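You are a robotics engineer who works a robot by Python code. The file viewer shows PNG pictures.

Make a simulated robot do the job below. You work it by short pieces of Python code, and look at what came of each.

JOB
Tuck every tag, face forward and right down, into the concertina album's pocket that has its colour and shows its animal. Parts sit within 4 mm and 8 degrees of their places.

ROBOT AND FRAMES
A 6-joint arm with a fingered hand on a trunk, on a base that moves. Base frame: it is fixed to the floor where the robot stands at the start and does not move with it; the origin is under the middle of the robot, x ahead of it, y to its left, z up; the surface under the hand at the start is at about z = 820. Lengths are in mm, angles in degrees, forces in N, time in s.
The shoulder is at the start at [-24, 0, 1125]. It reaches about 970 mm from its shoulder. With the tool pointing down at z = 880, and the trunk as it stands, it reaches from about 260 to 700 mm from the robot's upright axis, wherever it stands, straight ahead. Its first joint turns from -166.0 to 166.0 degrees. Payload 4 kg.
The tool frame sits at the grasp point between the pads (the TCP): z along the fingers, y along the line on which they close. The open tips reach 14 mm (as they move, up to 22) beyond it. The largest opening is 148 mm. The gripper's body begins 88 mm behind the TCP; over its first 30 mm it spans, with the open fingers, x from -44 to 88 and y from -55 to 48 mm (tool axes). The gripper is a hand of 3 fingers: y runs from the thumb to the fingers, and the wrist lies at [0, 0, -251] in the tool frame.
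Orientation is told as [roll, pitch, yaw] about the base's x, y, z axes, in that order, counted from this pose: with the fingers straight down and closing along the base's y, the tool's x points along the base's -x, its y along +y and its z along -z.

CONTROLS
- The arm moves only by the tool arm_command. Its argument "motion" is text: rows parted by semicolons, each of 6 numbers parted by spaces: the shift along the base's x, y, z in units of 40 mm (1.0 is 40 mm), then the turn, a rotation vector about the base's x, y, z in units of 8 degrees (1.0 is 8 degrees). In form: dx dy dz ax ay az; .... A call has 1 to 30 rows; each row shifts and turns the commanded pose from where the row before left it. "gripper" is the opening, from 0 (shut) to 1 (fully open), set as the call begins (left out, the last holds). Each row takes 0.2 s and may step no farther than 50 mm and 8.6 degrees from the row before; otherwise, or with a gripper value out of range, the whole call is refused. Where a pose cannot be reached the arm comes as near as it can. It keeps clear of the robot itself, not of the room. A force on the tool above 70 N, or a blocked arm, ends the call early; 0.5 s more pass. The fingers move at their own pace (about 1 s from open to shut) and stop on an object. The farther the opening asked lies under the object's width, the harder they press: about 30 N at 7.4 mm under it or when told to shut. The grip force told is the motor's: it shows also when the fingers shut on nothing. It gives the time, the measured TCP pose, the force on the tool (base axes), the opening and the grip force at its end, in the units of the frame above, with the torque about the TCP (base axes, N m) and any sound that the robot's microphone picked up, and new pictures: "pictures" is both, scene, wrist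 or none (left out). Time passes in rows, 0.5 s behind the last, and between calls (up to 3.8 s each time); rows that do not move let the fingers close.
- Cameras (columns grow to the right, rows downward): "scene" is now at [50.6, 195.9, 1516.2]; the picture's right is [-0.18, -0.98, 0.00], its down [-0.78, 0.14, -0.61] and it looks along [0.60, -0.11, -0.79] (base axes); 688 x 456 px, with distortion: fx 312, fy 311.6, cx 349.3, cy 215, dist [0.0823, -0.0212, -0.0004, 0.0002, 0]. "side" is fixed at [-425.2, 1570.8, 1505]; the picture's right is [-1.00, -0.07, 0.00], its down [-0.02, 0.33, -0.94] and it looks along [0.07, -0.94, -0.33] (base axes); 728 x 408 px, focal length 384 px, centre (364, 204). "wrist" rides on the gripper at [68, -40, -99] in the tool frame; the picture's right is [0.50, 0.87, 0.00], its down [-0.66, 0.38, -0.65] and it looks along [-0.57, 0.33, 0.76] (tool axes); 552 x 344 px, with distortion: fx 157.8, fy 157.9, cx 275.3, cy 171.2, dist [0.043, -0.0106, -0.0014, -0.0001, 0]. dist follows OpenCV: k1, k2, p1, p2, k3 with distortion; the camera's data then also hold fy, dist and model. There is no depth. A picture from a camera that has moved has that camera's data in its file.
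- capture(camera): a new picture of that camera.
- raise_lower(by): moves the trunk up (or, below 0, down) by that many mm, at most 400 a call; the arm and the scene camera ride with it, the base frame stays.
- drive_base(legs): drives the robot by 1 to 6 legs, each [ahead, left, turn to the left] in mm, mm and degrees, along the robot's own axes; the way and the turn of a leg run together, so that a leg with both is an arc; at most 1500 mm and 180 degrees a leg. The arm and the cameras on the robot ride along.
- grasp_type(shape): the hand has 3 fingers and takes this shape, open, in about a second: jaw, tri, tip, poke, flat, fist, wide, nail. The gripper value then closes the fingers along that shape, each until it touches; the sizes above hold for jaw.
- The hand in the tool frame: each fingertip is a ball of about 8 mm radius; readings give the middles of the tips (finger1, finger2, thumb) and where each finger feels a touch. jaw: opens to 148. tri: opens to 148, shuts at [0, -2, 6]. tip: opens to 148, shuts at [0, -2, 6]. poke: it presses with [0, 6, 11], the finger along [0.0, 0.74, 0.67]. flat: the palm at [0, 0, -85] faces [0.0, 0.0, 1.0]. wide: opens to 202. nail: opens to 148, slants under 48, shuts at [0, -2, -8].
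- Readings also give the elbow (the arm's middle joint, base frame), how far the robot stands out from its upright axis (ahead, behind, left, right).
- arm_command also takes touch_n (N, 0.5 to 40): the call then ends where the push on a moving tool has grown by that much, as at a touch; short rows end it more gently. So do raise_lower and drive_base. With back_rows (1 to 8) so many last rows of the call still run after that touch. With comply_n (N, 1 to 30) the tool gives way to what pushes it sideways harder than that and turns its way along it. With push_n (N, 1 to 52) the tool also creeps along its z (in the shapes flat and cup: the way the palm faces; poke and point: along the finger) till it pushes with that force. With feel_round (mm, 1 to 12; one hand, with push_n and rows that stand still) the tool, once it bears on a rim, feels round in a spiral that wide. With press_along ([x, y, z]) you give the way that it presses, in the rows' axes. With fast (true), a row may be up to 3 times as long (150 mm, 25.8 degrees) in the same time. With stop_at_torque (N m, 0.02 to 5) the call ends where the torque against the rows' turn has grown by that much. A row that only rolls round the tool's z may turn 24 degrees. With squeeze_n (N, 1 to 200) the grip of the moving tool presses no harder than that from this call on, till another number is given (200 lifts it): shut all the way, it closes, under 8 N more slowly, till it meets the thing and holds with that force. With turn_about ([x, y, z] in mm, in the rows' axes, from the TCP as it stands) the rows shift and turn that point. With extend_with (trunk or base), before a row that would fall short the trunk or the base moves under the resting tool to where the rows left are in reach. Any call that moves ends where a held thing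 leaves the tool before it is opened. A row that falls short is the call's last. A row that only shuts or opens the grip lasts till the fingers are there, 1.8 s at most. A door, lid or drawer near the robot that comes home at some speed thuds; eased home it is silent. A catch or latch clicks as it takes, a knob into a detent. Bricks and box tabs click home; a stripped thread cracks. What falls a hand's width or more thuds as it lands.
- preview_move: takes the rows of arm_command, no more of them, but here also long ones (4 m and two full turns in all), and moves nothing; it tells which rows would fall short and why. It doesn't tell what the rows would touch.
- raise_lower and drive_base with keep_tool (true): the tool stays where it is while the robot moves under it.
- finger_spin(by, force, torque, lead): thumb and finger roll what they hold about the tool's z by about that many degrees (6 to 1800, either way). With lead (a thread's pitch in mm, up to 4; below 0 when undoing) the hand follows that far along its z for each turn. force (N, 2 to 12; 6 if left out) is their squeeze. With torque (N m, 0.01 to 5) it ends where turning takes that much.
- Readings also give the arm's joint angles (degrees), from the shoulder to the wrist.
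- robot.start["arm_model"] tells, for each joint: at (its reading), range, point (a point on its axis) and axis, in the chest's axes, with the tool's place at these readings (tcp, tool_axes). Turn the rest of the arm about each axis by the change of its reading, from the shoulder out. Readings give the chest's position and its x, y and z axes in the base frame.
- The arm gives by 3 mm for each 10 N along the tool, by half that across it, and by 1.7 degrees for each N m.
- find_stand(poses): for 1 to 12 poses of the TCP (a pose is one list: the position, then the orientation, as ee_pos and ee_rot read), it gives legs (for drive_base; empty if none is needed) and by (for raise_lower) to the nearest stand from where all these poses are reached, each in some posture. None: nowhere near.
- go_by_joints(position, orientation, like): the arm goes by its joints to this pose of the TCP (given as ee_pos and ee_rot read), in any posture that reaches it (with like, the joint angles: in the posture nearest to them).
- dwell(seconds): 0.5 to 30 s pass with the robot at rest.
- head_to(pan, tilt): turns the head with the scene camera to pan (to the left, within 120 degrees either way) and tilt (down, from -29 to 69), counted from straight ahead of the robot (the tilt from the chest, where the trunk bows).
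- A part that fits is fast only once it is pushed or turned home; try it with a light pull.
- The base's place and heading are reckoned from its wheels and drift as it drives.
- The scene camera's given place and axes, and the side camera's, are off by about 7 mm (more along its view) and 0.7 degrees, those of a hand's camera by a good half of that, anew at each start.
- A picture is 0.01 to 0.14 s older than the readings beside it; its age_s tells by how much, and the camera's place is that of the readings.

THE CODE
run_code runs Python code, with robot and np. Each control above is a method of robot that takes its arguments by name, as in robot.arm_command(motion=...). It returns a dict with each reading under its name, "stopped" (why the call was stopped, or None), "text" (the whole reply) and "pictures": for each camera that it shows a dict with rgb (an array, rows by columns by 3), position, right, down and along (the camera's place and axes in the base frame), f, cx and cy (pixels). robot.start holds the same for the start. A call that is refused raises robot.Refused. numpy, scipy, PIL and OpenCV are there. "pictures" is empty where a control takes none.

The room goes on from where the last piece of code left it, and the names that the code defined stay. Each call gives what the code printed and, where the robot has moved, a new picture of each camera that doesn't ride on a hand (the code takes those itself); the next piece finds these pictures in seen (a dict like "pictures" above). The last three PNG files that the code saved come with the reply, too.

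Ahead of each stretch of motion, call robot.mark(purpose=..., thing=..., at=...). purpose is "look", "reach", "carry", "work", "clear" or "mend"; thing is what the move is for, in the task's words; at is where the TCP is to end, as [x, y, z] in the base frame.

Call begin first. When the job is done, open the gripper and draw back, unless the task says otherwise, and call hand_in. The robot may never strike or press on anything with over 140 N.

Request:
begin()

```text
The code runs in /workdir/runs/start0.
time: 0.0
ee_pos: [399.2, -35.9, 1148.2]
ee_rot: [0.0, 0.0, 0.0]
ft_force: [0.1, -0.5, -0.3]
ft_torque: [0.01, 0.01, 0.02]
opening: 147.9
gripper_force: 0.0
shape: jaw
fingertips: [[71.0, 41.0, 6.3], [-70.9, 41.7, 5.6], [0.2, -81.3, 5.8]]
joint angles: [5.2, 0.4, 0.0, 103.7, 0.7, 68.3, -95.5]
elbow: [66.0, -3.9, 1491.2]
trunk travel left (down, up): [-275.0, 42.0]
robot x, y, heading: [1.3, -1.0, -0.2]
stands out: [482.0, 278.0, 346.0, 260.0]
chest position: [-54.5, 0.1, 1129.0]
chest axes: [[0.9912, 0.0, -0.1322], [0.0, 1.0, 0.0], [0.1322, 0.0, 0.9912]]
head pan, tilt: [-10.2, 52.5]
at 0 s; pictures: scene, side
```

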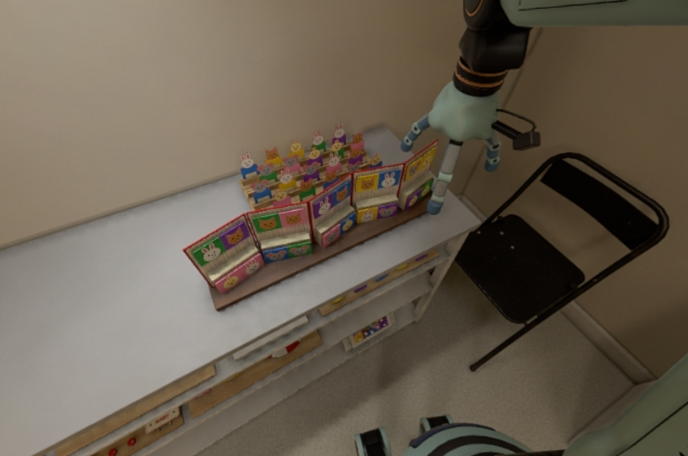

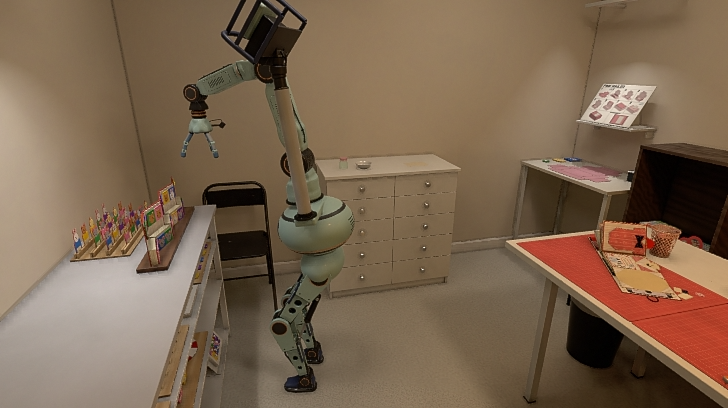

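```python
from PIL import Image
import cv2, os
print(robot.start.keys())
print(robot.start['arm_model'])
for k,v in robot.start['pictures'].items():
    print(k,{a:b for a,b in v.items() if a!='rgb'})
def crop(pic,box,s,name):
    im=Image.fromarray(pic['rgb'] if isinstance(pic,dict) else pic).crop(box)
    im=im.resize((int(im.width*s),int(im.height*s)),Image.BICUBIC); im.save(name)
r=robot.capture(camera='scene')
print(r.keys())
S0=r['pictures']['scene']
crop(S0,(170,110,470,320),4.5,'a.png')
r=robot.capture(camera='wrist')
W0=r['pictures']['wrist']
print({a:b for a,b in W0.items() if a!='rgb'})
crop(W0,(0,0,552,344),2.5,'b.png')
crop(robot.start['pictures']['side'],(50,160,230,290),7,'c.png')
```

```text
dict_keys(['stopped', 'text', 'time', 'ee_pos', 'ee_rot', 'ft_force', 'ft_torque', 'opening', 'gripper_force', 'shape', 'fingertips', 'joint angles', 'elbow', 'trunk travel left (down, up)', 'robot x, y, heading', 'stands out', 'chest position', 'chest axes', 'head pan, tilt', 'pictures', 'arm_model'])
{'at': [5.23, 0.38, 0.0, 103.74, 0.75, 68.3, -95.46], 'range': [[-164.0, 164.0], [-84.0, 118.0], [0.0, 0.0], [2.0, 147.0], [-164.0, 164.0], [-115.0, 115.0], [-172.0, 172.0]], 'point': [[30.0, 0.0, -167.5], [30.0, 0.0, 0.0], [30.8, -0.1, 112.3], [70.4, -3.7, 374.1], [186.4, -14.3, 384.0], [413.4, -35.1, 326.7], [422.6, -35.1, 257.3]], 'axis': [[0.0, 0.0, -1.0], [0.0912, 0.9958, 0.0], [0.0, 0.0, 0.0], [0.0912, 0.9958, 0.0], [0.9657, -0.0884, -0.244], [0.0943, 0.9955, 0.0126], [0.1324, 0.0, -0.9912]], 'slides': [False, False, False, False, False, False, False], 'tcp': [446.6, -35.1, 78.2], 'tool_axes': [[-0.9912, 0.0, -0.1324], [0.0, 1.0, 0.0], [0.1324, 0.0, -0.9912]]}
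scene {'position': array([  50.6,  195.9, 1516.2]), 'right': array([-0.1772, -0.9842,  0.    ]), 'down': array([-0.7813,  0.1407, -0.6081]), 'along': array([ 0.5985, -0.1077, -0.7939]), 'f': 312.0, 'cx': 349.3, 'cy': 215.0, 'fy': 311.6, 'dist': array([ 0.0823, -0.0212, -0.0004,  0.0002,  0.    ]), 'model': 'radial', 'age_s': 0.085}
wrist {'position': array([ 331. ,  -75.2, 1246.3]), 'right': array([-0.5001,  0.8659, -0.0011]), 'down': array([0.6546, 0.3789, 0.6542]), 'along': array([ 0.5669,  0.3264, -0.7563]), 'f': 157.8, 'cx': 275.3, 'cy': 171.2, 'fy': 157.9, 'dist': array([ 0.043 , -0.0106, -0.0014, -0.0001,  0.    ]), 'model': 'radial', 'age_s': 0.104}
side {'position': array([-425.2, 1570.8, 1505. ]), 'right': array([-0.9972, -0.075 ,  0.    ]), 'down': array([-0.0248,  0.3304, -0.9435]), 'along': array([ 0.0708, -0.9409, -0.3313]), 'f': 383.5, 'cx': 364.0, 'cy': 204.0, 'age_s': 0.086}
dict_keys(['stopped', 'text', 'taken', 'pictures'])
{'position': array([ 331. ,  -75.2, 1246.3]), 'right': array([-0.5001,  0.8659, -0.0011]), 'down': array([0.6546, 0.3789, 0.6542]), 'along': array([ 0.5669,  0.3264, -0.7563]), 'f': 157.8, 'cx': 275.3, 'cy': 171.2, 'fy': 157.9, 'dist': array([ 0.043 , -0.0106, -0.0014, -0.0001,  0.    ]), 'model': 'radial', 'age_s': 0.104}
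at 0 s; pictures: a.png, b.png, c.png
```

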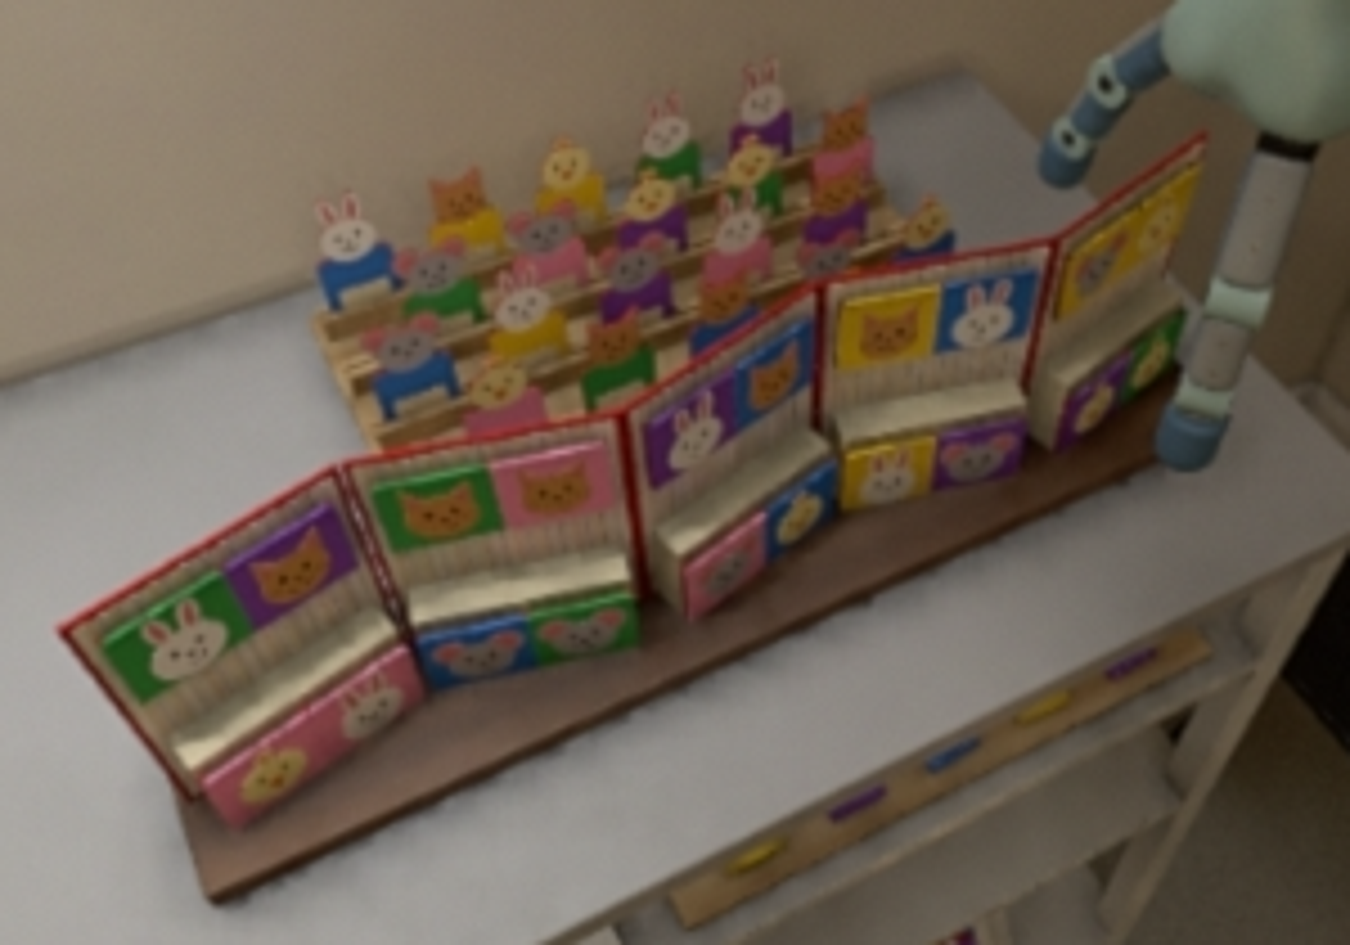

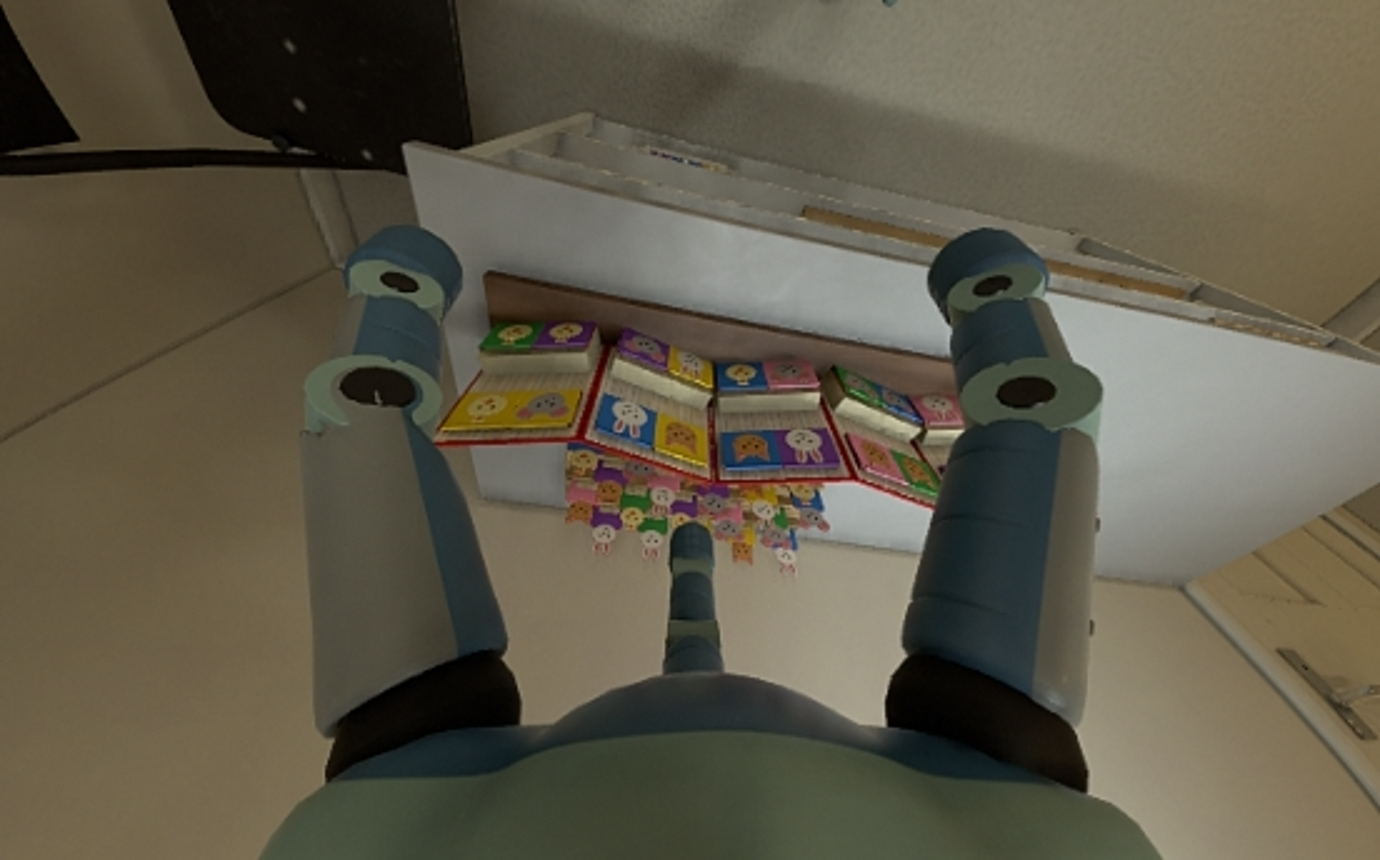

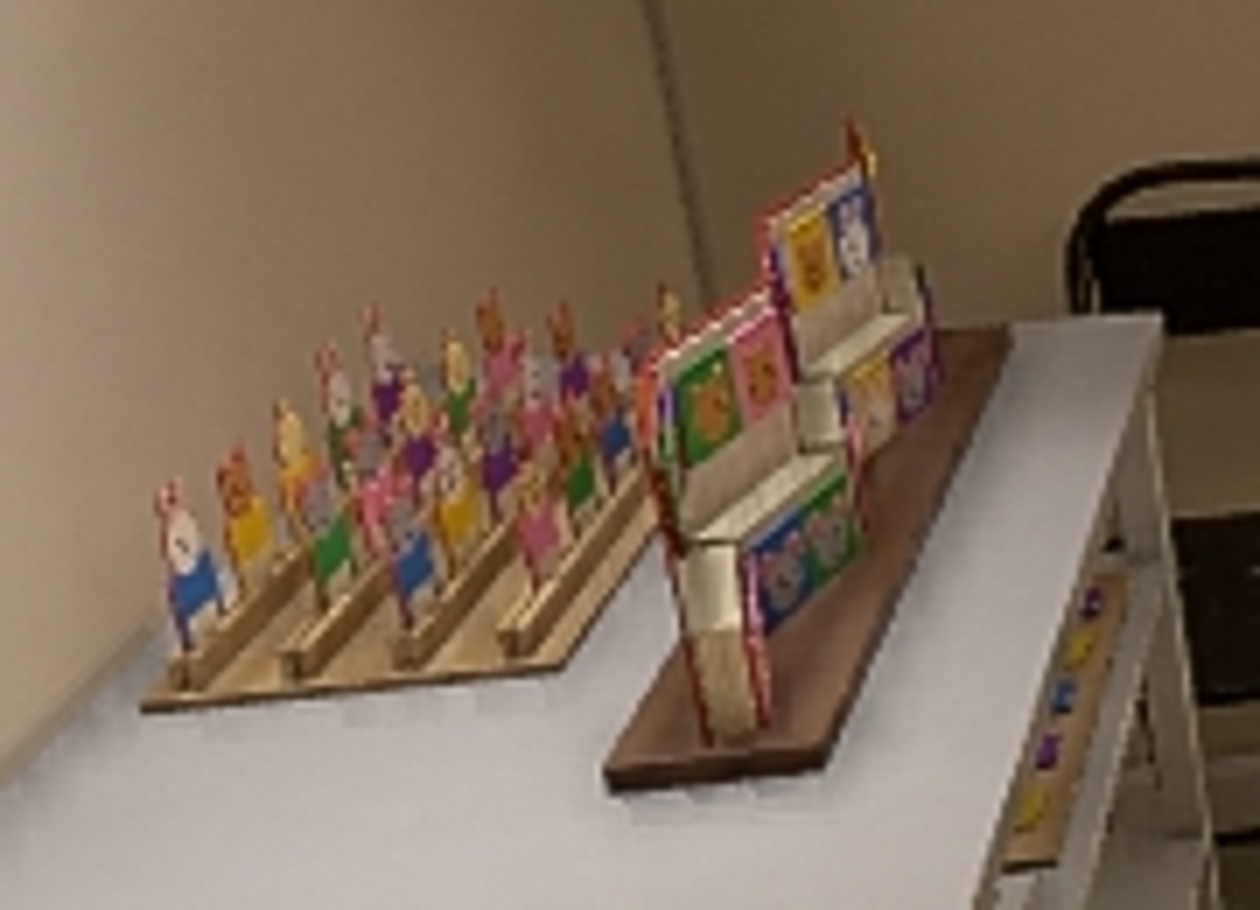

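```python
from scipy.spatial.transform import Rotation as Rot
from scipy.optimize import least_squares
def camK(p):
    return np.array([[p['f'],0,p['cx']],[0,p.get('fy',p['f']),p['cy']],[0,0,1.]]), np.array(p.get('dist',np.zeros(5)),float)
def camR(p):
    R=np.array([p['right'],p['down'],p['along']],float)
    u,s,vt=np.linalg.svd(R); return u@vt
def proj(p,X):
    X=np.atleast_2d(np.array(X,float)); K,d=camK(p)
    Xc=(X-p['position'])@camR(p).T
    x=Xc[:,0]/Xc[:,2]; y=Xc[:,1]/Xc[:,2]; r2=x*x+y*y
    k=1+d[0]*r2+d[1]*r2*r2+d[4]*r2**3
    xd=x*k+2*d[2]*x*y+d[3]*(r2+2*x*x); yd=y*k+d[2]*(r2+2*y*y)+2*d[3]*x*y
    return np.c_[K[0,0]*xd+K[0,2],K[1,1]*yd+K[1,2]]
def ray(p,uv):
    K,d=camK(p)
    n=cv2.undistortPointsIter(np.array(uv,float).reshape(-1,1,2),K,d,None,None,(3,50,1e-9)).reshape(-1,2)
    v=np.c_[n,np.ones(len(n))]@camR(p)
    return v/np.linalg.norm(v,axis=1)[:,None]
def onz(p,uv,z):
    v=ray(p,uv); t=(z-p['position'][2])/v[:,2]
    return p['position']+v*t[:,None]
def tri(obs):
    A=np.zeros((3,3));b=np.zeros(3)
    for p,uv in obs:
        v=ray(p,uv)[0]; M=np.eye(3)-np.outer(v,v); A+=M; b+=M@p['position']
    X=np.linalg.solve(A,b)
    return X.round(1),[ (proj(p,X)[0]-uv).round(1) for p,uv in obs]
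SD=robot.start['pictures']['side']
def s0(x,y): return np.array([170+x/4.5-.5,110+y/4.5-.5])
def w0(x,y): return np.array([x/2.5-.5,y/2.5-.5])
def sd(x,y): return np.array([50+x/7-.5,160+y/7-.5])
print('top corners')
print(tri([(S0,s0(1205,133)),(W0,w0(435,445)),(SD,sd(850,118))]))
print(tri([(S0,s0(1055,241)),(W0,w0(583,442))]))
print(tri([(S0,s0(820,285)),(W0,w0(714,481))]))
print(tri([(S0,s0(622,413)),(W0,w0(856,481))]))
print(tri([(S0,s0(60,630)),(SD,sd(645,375))]))
print('board',tri([(S0,s0(212,895)),(SD,sd(828,752))]))
print('table',tri([(W0,w0(404,144)),(SD,sd(1162,315))]))
print('blue rabbit',tri([(S0,s0(348,242)),(W0,w0(787,556)),(SD,sd(183,540))]))
print('purple rabbit',tri([(S0,s0(763,103)),(W0,w0(603,535)),(SD,sd(380,355))]))
print('green rabbit',tri([(S0,s0(667,138)),(W0,w0(653,540)),(SD,sd(338,400))]))
print('pink chick',tri([(S0,s0(497,385)),(SD,sd(533,490))]))
print('blue mouse',tri([(S0,s0(403,350)),(SD,sd(403,520))]))
print(onz(S0,[s0(60,630),s0(340,463),s0(622,413),s0(820,285),s0(1055,241),s0(1205,133)],980))
```

```text
top corners
(array([ 628.6, -136. , 1013.4]), [array([ 2.7, -1.8]), array([2.6, 3.2]), array([1.1, 1.4])])
(array([589. , -37.4, 982.5]), [array([-0.1, -0.4]), array([ 0.2, -0.4])])
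(array([577.6,  95. , 981.3]), [array([0.1, 0.3]), array([-0.1,  0.3])])
(array([500.7, 207.5, 989.6]), [array([0. , 0.2]), array([-0. ,  0.2])])
(array([ 394.4,  432.5, 1046.7]), [array([-2.9, -5.7]), array([3.2, 1.7])])
board (array([351.6, 430.4, 851.9]), [array([0.2, 0.5]), array([-0.4, -0.1])])
table (array([ 488.6, -257.7,  837.8]), [array([0.3, 1.5]), array([0.5, 0. ])])
blue rabbit (array([742. , 350.6, 908.3]), [array([ 4.1, -1.5]), array([2.4, 2.2]), array([0.4, 2.5])])
purple rabbit (array([835.3,  75.7, 908.4]), [array([ 3.5, -2. ]), array([2.1, 2.3]), array([1. , 2.3])])
green rabbit (array([810.9, 145.8, 907. ]), [array([ 3.2, -1.7]), array([1.9, 2. ]), array([0.8, 2.2])])
pink chick (array([595.8, 276.3, 919.4]), [array([-0.2, -0.5]), array([0.4, 0.2])])
blue mouse (array([631.5, 327.6, 921.8]), [array([-0.5, -1.1]), array([0.7, 0.4])])
[[ 428.67213361  458.87050522  980.        ]
 [ 501.69648835  343.50092423  980.        ]
 [ 509.40130917  207.81092355  980.        ]
 [ 579.97464324   94.67802264  980.        ]
 [ 590.03265917  -38.21363697  980.        ]
 [ 661.37281884 -148.74772216  980.        ]]
at 0 s; pictures: none, as the robot has not moved
```

```python
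np.set_printoptions(suppress=True,precision=2,linewidth=160)
print('table front',onz(S0,[(480,223),(300,314),(0,456-3),(215,358)],820))
print('table back',onz(S0,[(385,125),(0,250)],820))
print('board front',onz(S0,[s0(212,895),s0(1160,455)],835))
print('wrist table',onz(W0,[w0(404,144),w0(1380,365),w0(482,497),w0(1185,582)],820))
print('wrist board',onz(W0,[w0(487,272),w0(945,357)],835))
print('side',onz(SD,[sd(1162,315),sd(975,905)],820), onz(SD,[sd(828,752),sd(1012,325),sd(605,768)],835), onz(SD,[sd(142,705),sd(562,665)],825))
poses=[[742,350,915,0,0,-69],[835,75,915,0,0,-69],[742,350,1050,0,0,-69],[835,75,1050,0,0,-69],[420,420,915,0,0,-58],[620,-130,915,0,0,-58],[440,430,1060,0,0,-58],[640,-120,1060,0,0,-58],[530,150,915,0,0,-58],[800,0,915,0,0,-69]]
r=robot.find_stand(poses=poses); print(r['text'])
crop(S0,(330,0,560,230),4,'a.png')
crop(SD,(150,0,380,408),2.5,'b.png')
```

```text
table front [[ 485.37 -243.55  820.  ]
 [ 319.32  259.94  820.  ]
 [ 180.04  773.12  820.  ]
 [ 262.03  436.05  820.  ]]
table back [[951.96 -95.94 820.  ]
 [620.11 960.06 820.  ]]
board front [[ 360.61  436.96  835.  ]
 [ 540.96 -111.49  835.  ]]
wrist table [[ 492.92 -266.52  820.  ]
 [ 143.08  784.7   820.  ]
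 [ 951.64 -114.47  820.  ]
 [ 503.8  1182.84  820.  ]]
wrist board [[ 560.01 -180.43  835.  ]
 [ 392.65  305.78  835.  ]]
side [[ 515.95 -306.62  820.  ]
 [ 235.68  513.22  820.  ]] [[ 369.93  401.66  835.  ]
 [ 596.63 -235.5   835.  ]
 [ 473.5   426.19  835.  ]] [[779.82 361.83 825.  ]
 [584.67 299.66 825.  ]]
legs: None
by: None
at 0 s; pictures: scene, side, a.png, b.png
```

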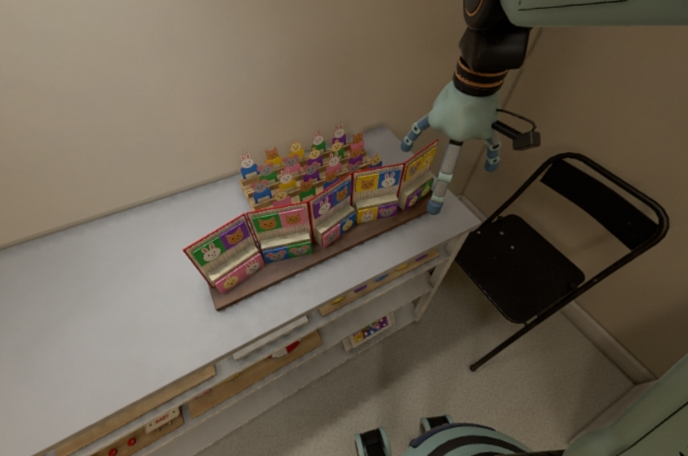

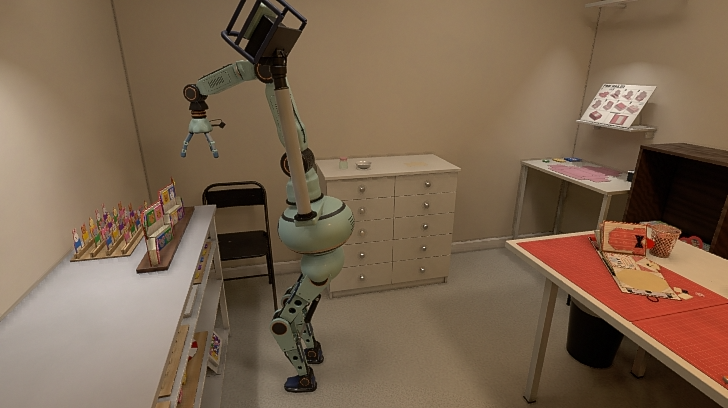

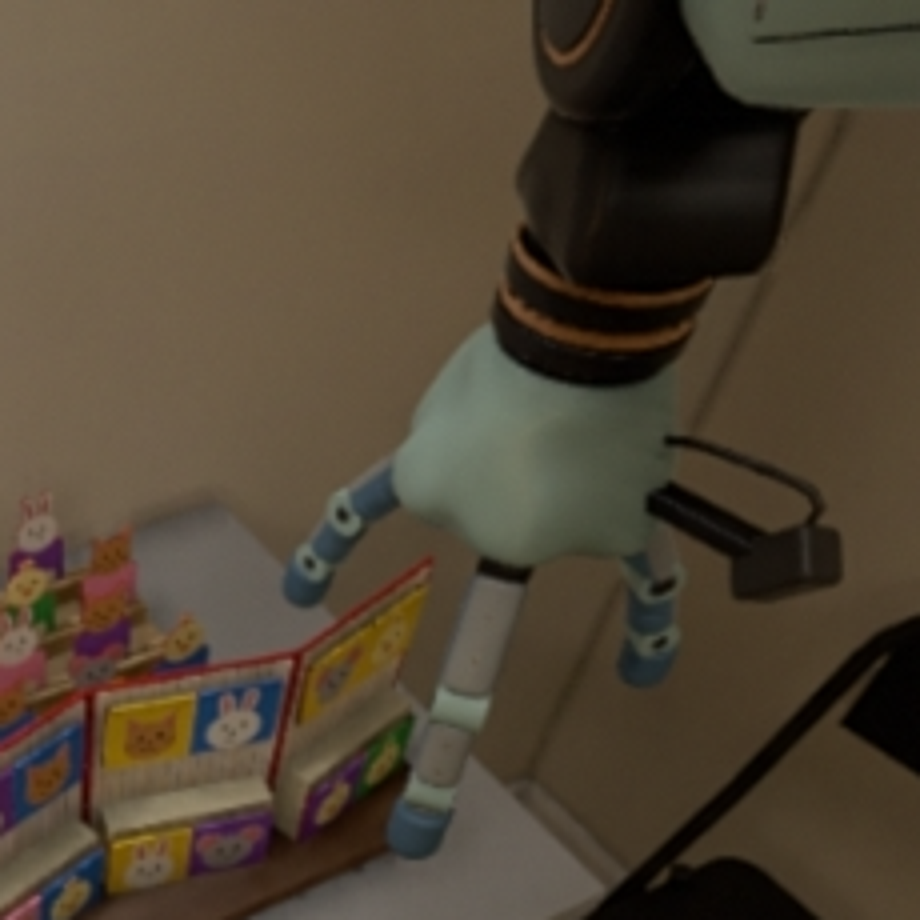

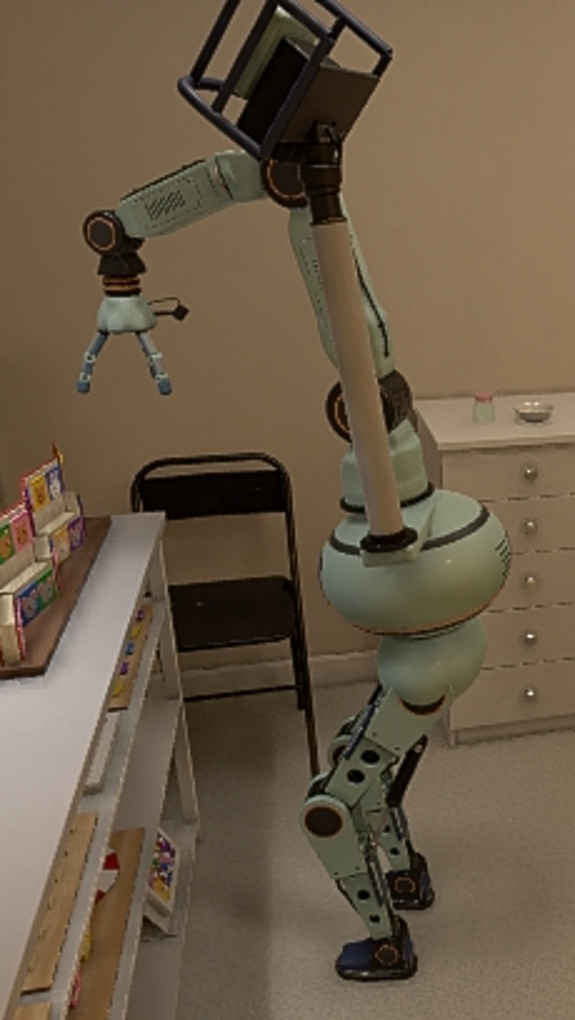

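```python
TH=np.radians(18.3); N=np.array([np.cos(TH),np.sin(TH),0]); L=np.array([-np.sin(TH),np.cos(TH),0])
def tf(n,l,z): return n*N+l*L+np.array([0,0,z])
def ony(p,uv,y):
    v=ray(p,uv); t=(y-p['position'][1])/v[:,1]
    return p['position']+v*t[:,None]
print('knee',ony(SD,[(271,328)],120),'foot',ony(SD,[(284,388)],120),'belly',ony(SD,[(278,232)],0),ony(SD,[(354,226)],0))
def P(n,l,z,y=-71.7): return list(tf(n,l,z))+[0,0,y]
for ps in ([P(815,100,915),P(815,-190,915)],[P(815,100,1040),P(815,-190,1040)],[P(815,100,915),P(815,-190,915),P(815,100,1000),P(815,-190,1000),P(520,-20,915)],[P(520,260,915),P(520,-310,915),P(520,-20,915),P(560,-20,1060)],[P(815,-40,915)]):
    r=robot.find_stand(poses=ps); print(r['text'].replace('\n',' '))
```

```text
knee [[116.41 120.   373.34]] foot [[ 79.82 120.    21.47]] belly [[ 85.51   0.   806.47]] [[-262.38    0.    846.87]]
legs: None by: None
legs: None by: None
legs: None by: None
legs: [[75.0, 0.0, 0.0]] by: 0.0
legs: None by: None
at 0 s; pictures: scene, side
```

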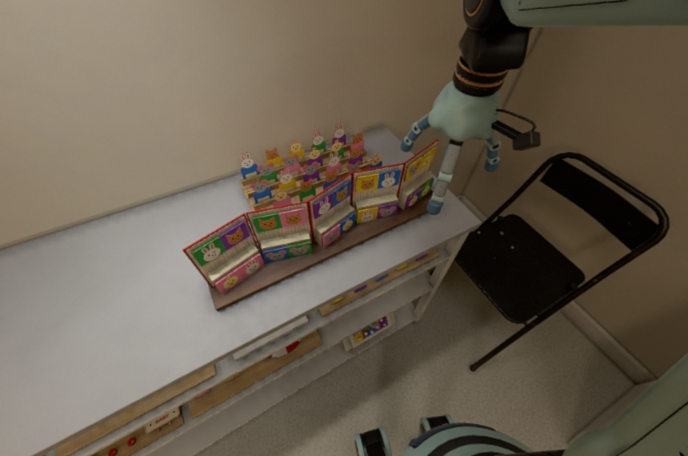

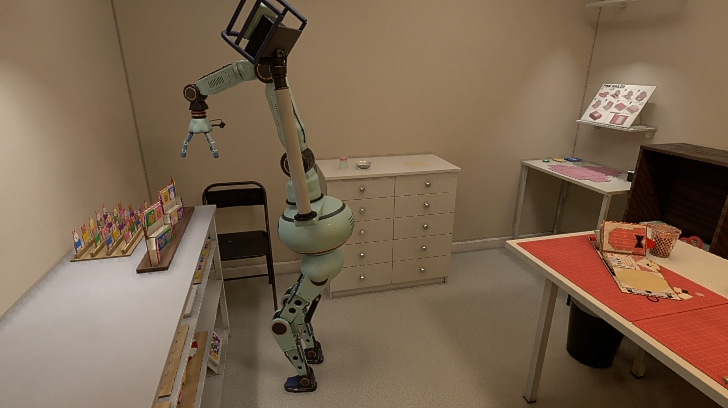

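```python
R0=np.diag([-1.,1,-1])
def rpy2R(r): return Rot.from_euler('xyz',r,degrees=True).as_matrix()@R0
def R2rpy(R): return Rot.from_matrix(R@R0.T).as_euler('xyz',degrees=True)
cur=robot.start
def prev(p,rpy):
    d=(np.array(p)-np.array(cur['ee_pos']))/40
    rv=Rot.from_matrix(rpy2R(rpy)@rpy2R(cur['ee_rot']).T).as_rotvec(degrees=True)/8
    r=robot.preview_move(motion=' '.join('%.4f'%x for x in list(d)+list(rv)))
    return r['text'].replace('\n',' | ')
for p in [(625,0,915),(625,150,915),(625,150,1060),(660,150,915),(660,150,1000),(690,0,915),(320,0,915),(340,0,1060),(320,300,915),(320,-300,915),(290,0,915)]:
    print(p,prev(p,(0,0,-90)))
for n in (700,730,760,790):
    r=robot.find_stand(poses=[P(n,-40,915)]); print(n,r['text'].replace('\n',' '))
```

```text
(625, 0, 915) every row is in reach | fingertips at the last pose, as now bent (base frame): [[666.0, 72.0, 909.0], [666.0, -70.0, 909.0], [543.0, 1.0, 909.0]]
(625, 150, 915) every row is in reach | fingertips at the last pose, as now bent (base frame): [[666.0, 222.0, 909.0], [666.0, 80.0, 909.0], [543.0, 151.0, 909.0]]
(625, 150, 1060) every row is in reach | fingertips at the last pose, as now bent (base frame): [[666.0, 222.0, 1054.0], [666.0, 80.0, 1054.0], [543.0, 151.0, 1054.0]]
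(660, 150, 915) every row is in reach | fingertips at the last pose, as now bent (base frame): [[701.0, 222.0, 909.0], [701.0, 80.0, 909.0], [578.0, 151.0, 909.0]]
(660, 150, 1000) every row is in reach | fingertips at the last pose, as now bent (base frame): [[701.0, 222.0, 994.0], [701.0, 80.0, 994.0], [578.0, 151.0, 994.0]]
(690, 0, 915) every row is in reach | fingertips at the last pose, as now bent (base frame): [[731.0, 72.0, 909.0], [731.0, -70.0, 909.0], [608.0, 1.0, 909.0]]
(320, 0, 915) every row is in reach | fingertips at the last pose, as now bent (base frame): [[361.0, 72.0, 909.0], [361.0, -70.0, 909.0], [238.0, 1.0, 909.0]]
(340, 0, 1060) every row is in reach | fingertips at the last pose, as now bent (base frame): [[381.0, 72.0, 1054.0], [381.0, -70.0, 1054.0], [258.0, 1.0, 1054.0]]
(320, 300, 915) every row is in reach | fingertips at the last pose, as now bent (base frame): [[361.0, 372.0, 909.0], [361.0, 230.0, 909.0], [238.0, 301.0, 909.0]]
(320, -300, 915) every row is in reach | fingertips at the last pose, as now bent (base frame): [[361.0, -228.0, 909.0], [361.0, -370.0, 909.0], [238.0, -299.0, 909.0]]
(290, 0, 915) every row is in reach | fingertips at the last pose, as now bent (base frame): [[331.0, 72.0, 909.0], [331.0, -70.0, 909.0], [208.0, 1.0, 909.0]]
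700 legs: [[150.0, -75.0, 0.0]] by: 0.0
730 legs: [[150.0, -75.0, 0.0]] by: 0.0
760 legs: [[150.0, -75.0, 0.0]] by: 0.0
790 legs: [[150.0, -75.0, 0.0], [0.0, 0.0, -60.0]] by: 0.0
at 0 s; pictures: scene, side
```

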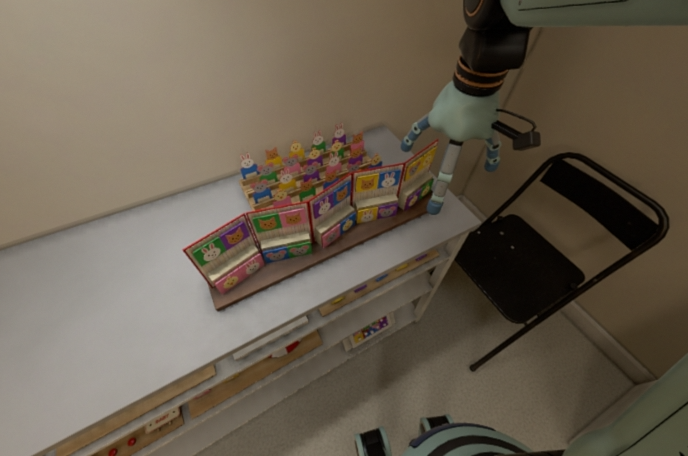

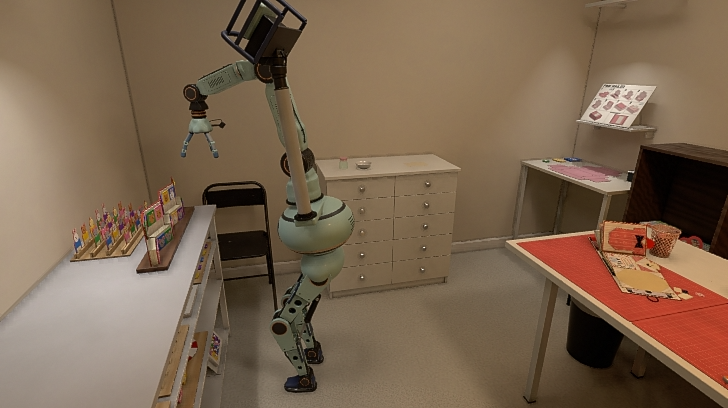

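```python
print(onz(S0,[(472,369)],0))
robot.mark(purpose='reach',thing='the tags and the concertina album',at=list(tf(579,-76,1148)))
r=robot.drive_base(legs=[[183,-8,18.5]])
print(r['text']); cur=r
S1=r['pictures']['scene']
W1=robot.capture(camera='wrist')['pictures']['wrist']
print({a:b for a,b in S1.items() if a!='rgb'})
crop(S1,(200,120,600,380),3.5,'a.png')
crop(W1,(0,0,552,344),2.5,'b.png')
```

```text
[[ 266.78 -385.47    0.  ]]
time: 5.7
ee_pos: [534.1, 70.2, 1148.5]
ee_rot: [0.1, 0.0, 13.7]
ft_force: [0.0, -0.4, 0.2]
ft_torque: [-0.01, -0.02, -0.01]
opening: 147.9
gripper_force: 0.1
shape: jaw
fingertips: [[71.0, 41.0, 6.3], [-70.9, 41.7, 5.6], [0.2, -81.3, 5.8]]
joint angles: [5.2, 0.4, 0.0, 103.7, 0.7, 68.3, -95.5]
elbow: [202.1, 22.1, 1490.3]
trunk travel left (down, up): [-275.0, 42.0]
robot x, y, heading: [140.7, 11.2, 14.0]
stands out: [482.0, 278.0, 346.0, 260.0]
chest position: [84.8, -2.3, 1129.1]
chest axes: [[0.963, 0.2347, -0.1322], [-0.2368, 0.9716, 0.0], [0.1285, 0.0313, 0.9912]]
head pan, tilt: [-10.2, 52.5]
stops so far: 1
stopped in leg 1: the robot was blocked (the scanner: something stands in the base's way); the commanded pose is now the measured one
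{'position': array([ 141.4,  213.1, 1516.2]), 'right': array([ 0.06, -1.  ,  0.  ]), 'down': array([-0.79, -0.05, -0.61]), 'along': array([ 0.61,  0.04, -0.79]), 'f': 312.0, 'cx': 349.3, 'cy': 215.0, 'fy': 311.6, 'dist': array([ 0.08, -0.02, -0.  ,  0.  ,  0.  ]), 'model': 'radial', 'age_s': 0.086}
at 6 s; pictures: scene, side, a.png, b.png
```

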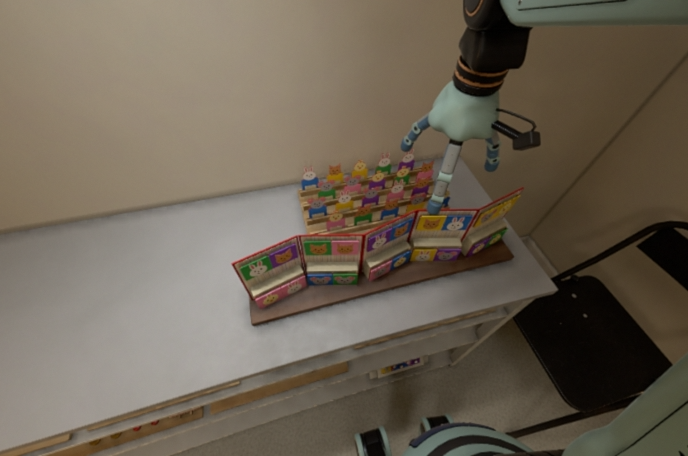

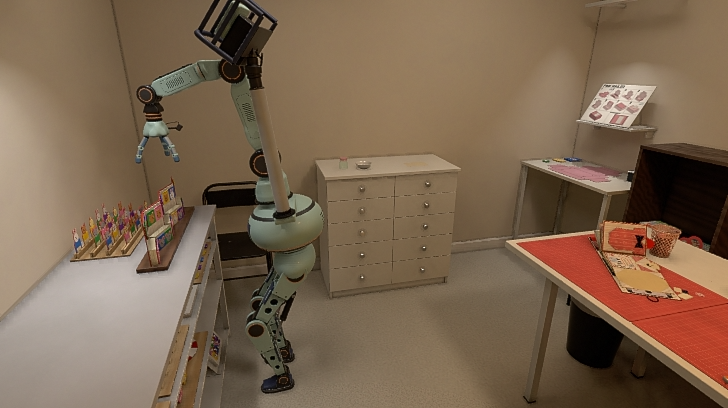

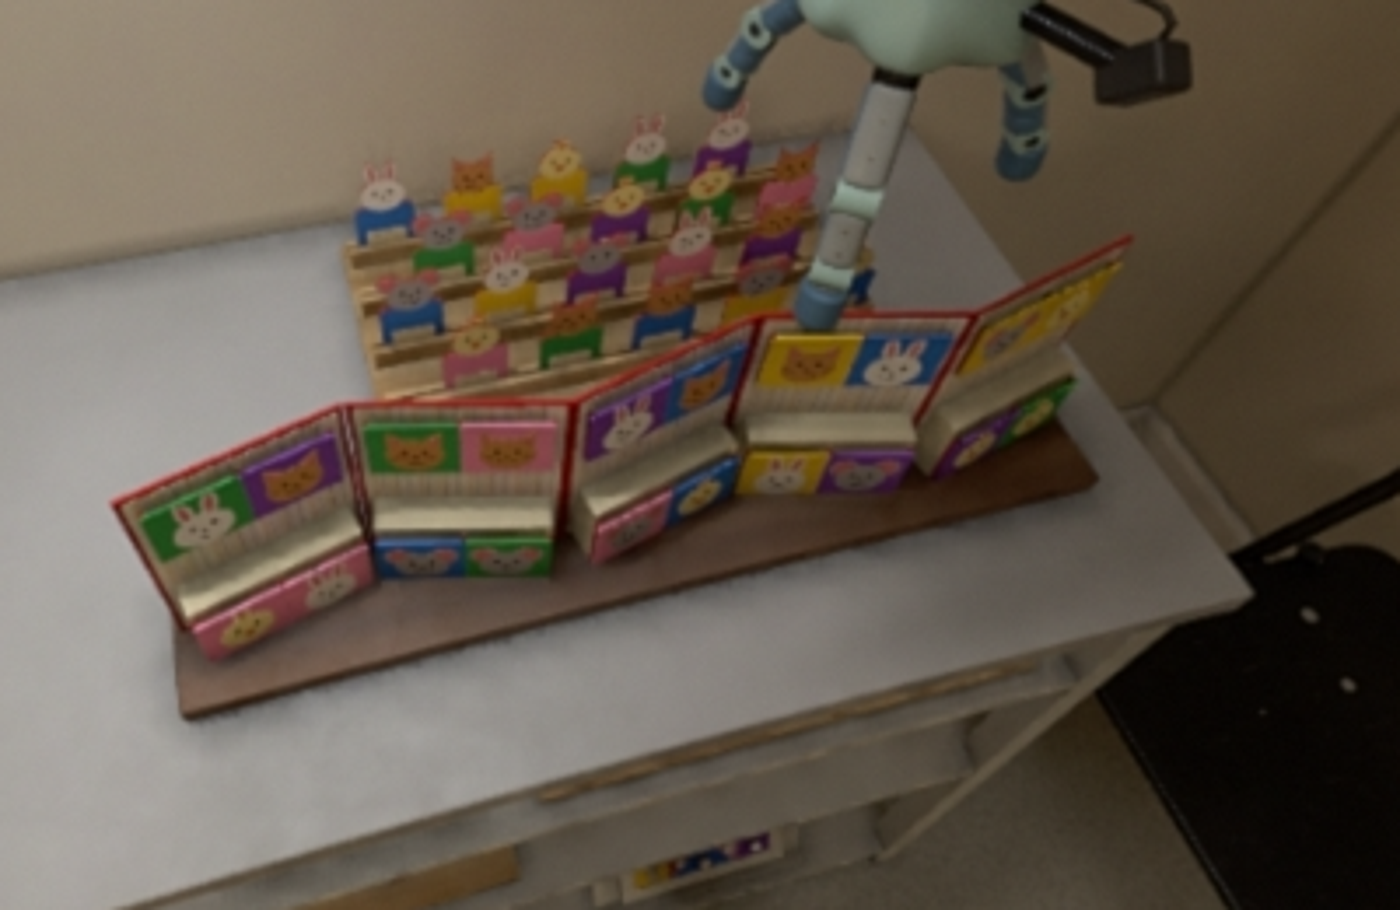

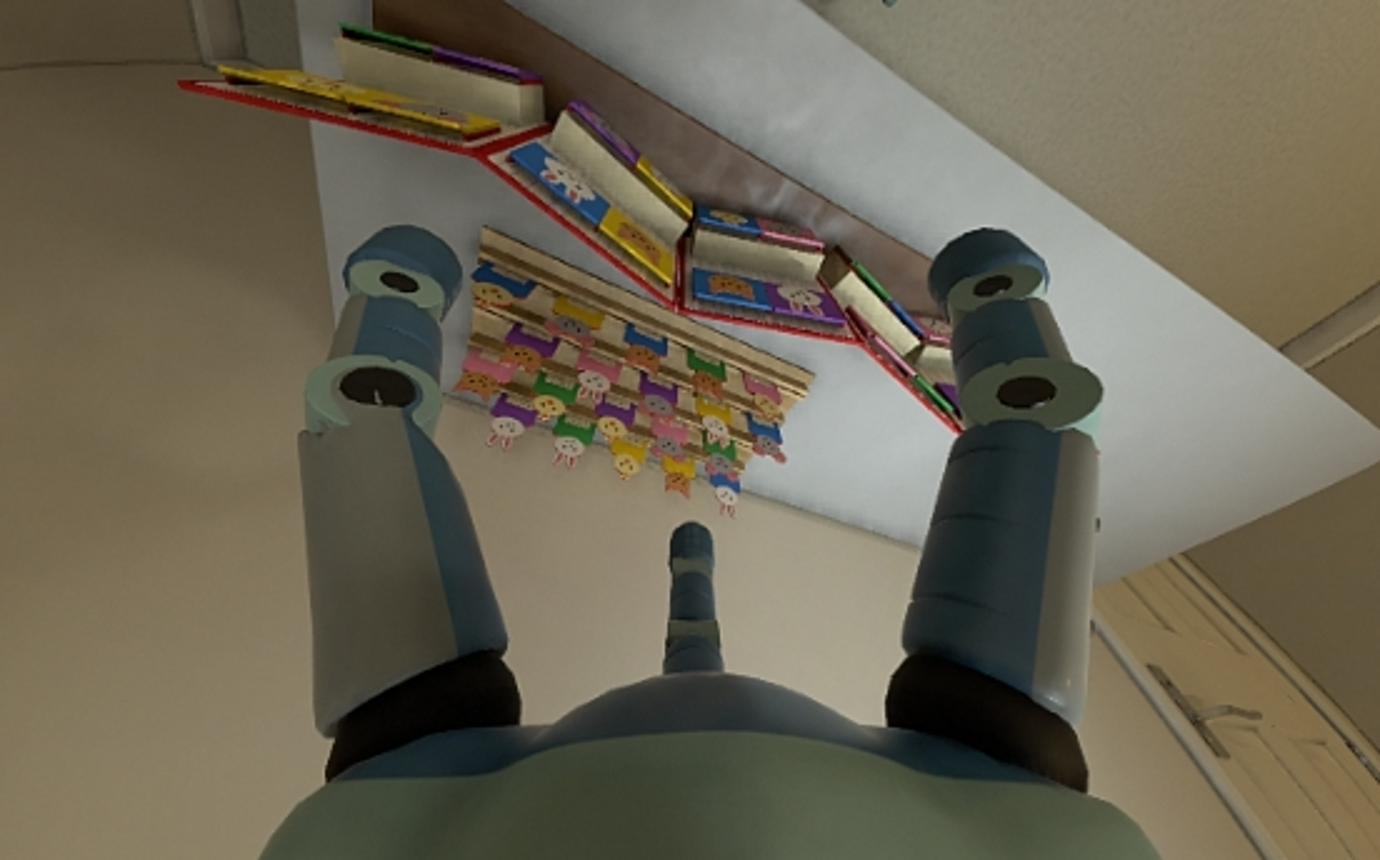

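```python
def crop(pic,box,s,name=None,grid=False,gain=1.0,pts=None):
    a=pic['rgb'] if isinstance(pic,dict) else pic
    a=np.clip(a.astype(float)*gain,0,255).astype(np.uint8)
    x0,y0,x1,y1=box
    im=cv2.resize(a[y0:y1,x0:x1],None,fx=s,fy=s,interpolation=cv2.INTER_CUBIC)
    im=np.ascontiguousarray(im)
    if pts is not None:
        for u,v in pts:
            cv2.circle(im,(int(round((u-x0+.5)*s)),int(round((v-y0+.5)*s))),2,(0,255,255),-1)
    if name: Image.fromarray(im).save(name)
    return im
crop(W1,(175,80,335,215),8,'a.png',gain=1.4)
crop(S1,(290,140,460,245),8,'b.png',gain=1.4)
crop(W1,(60,0,400,180),4,'c.png',gain=1.4)
```

```text
at 6 s; pictures: a.png, b.png, c.png
```

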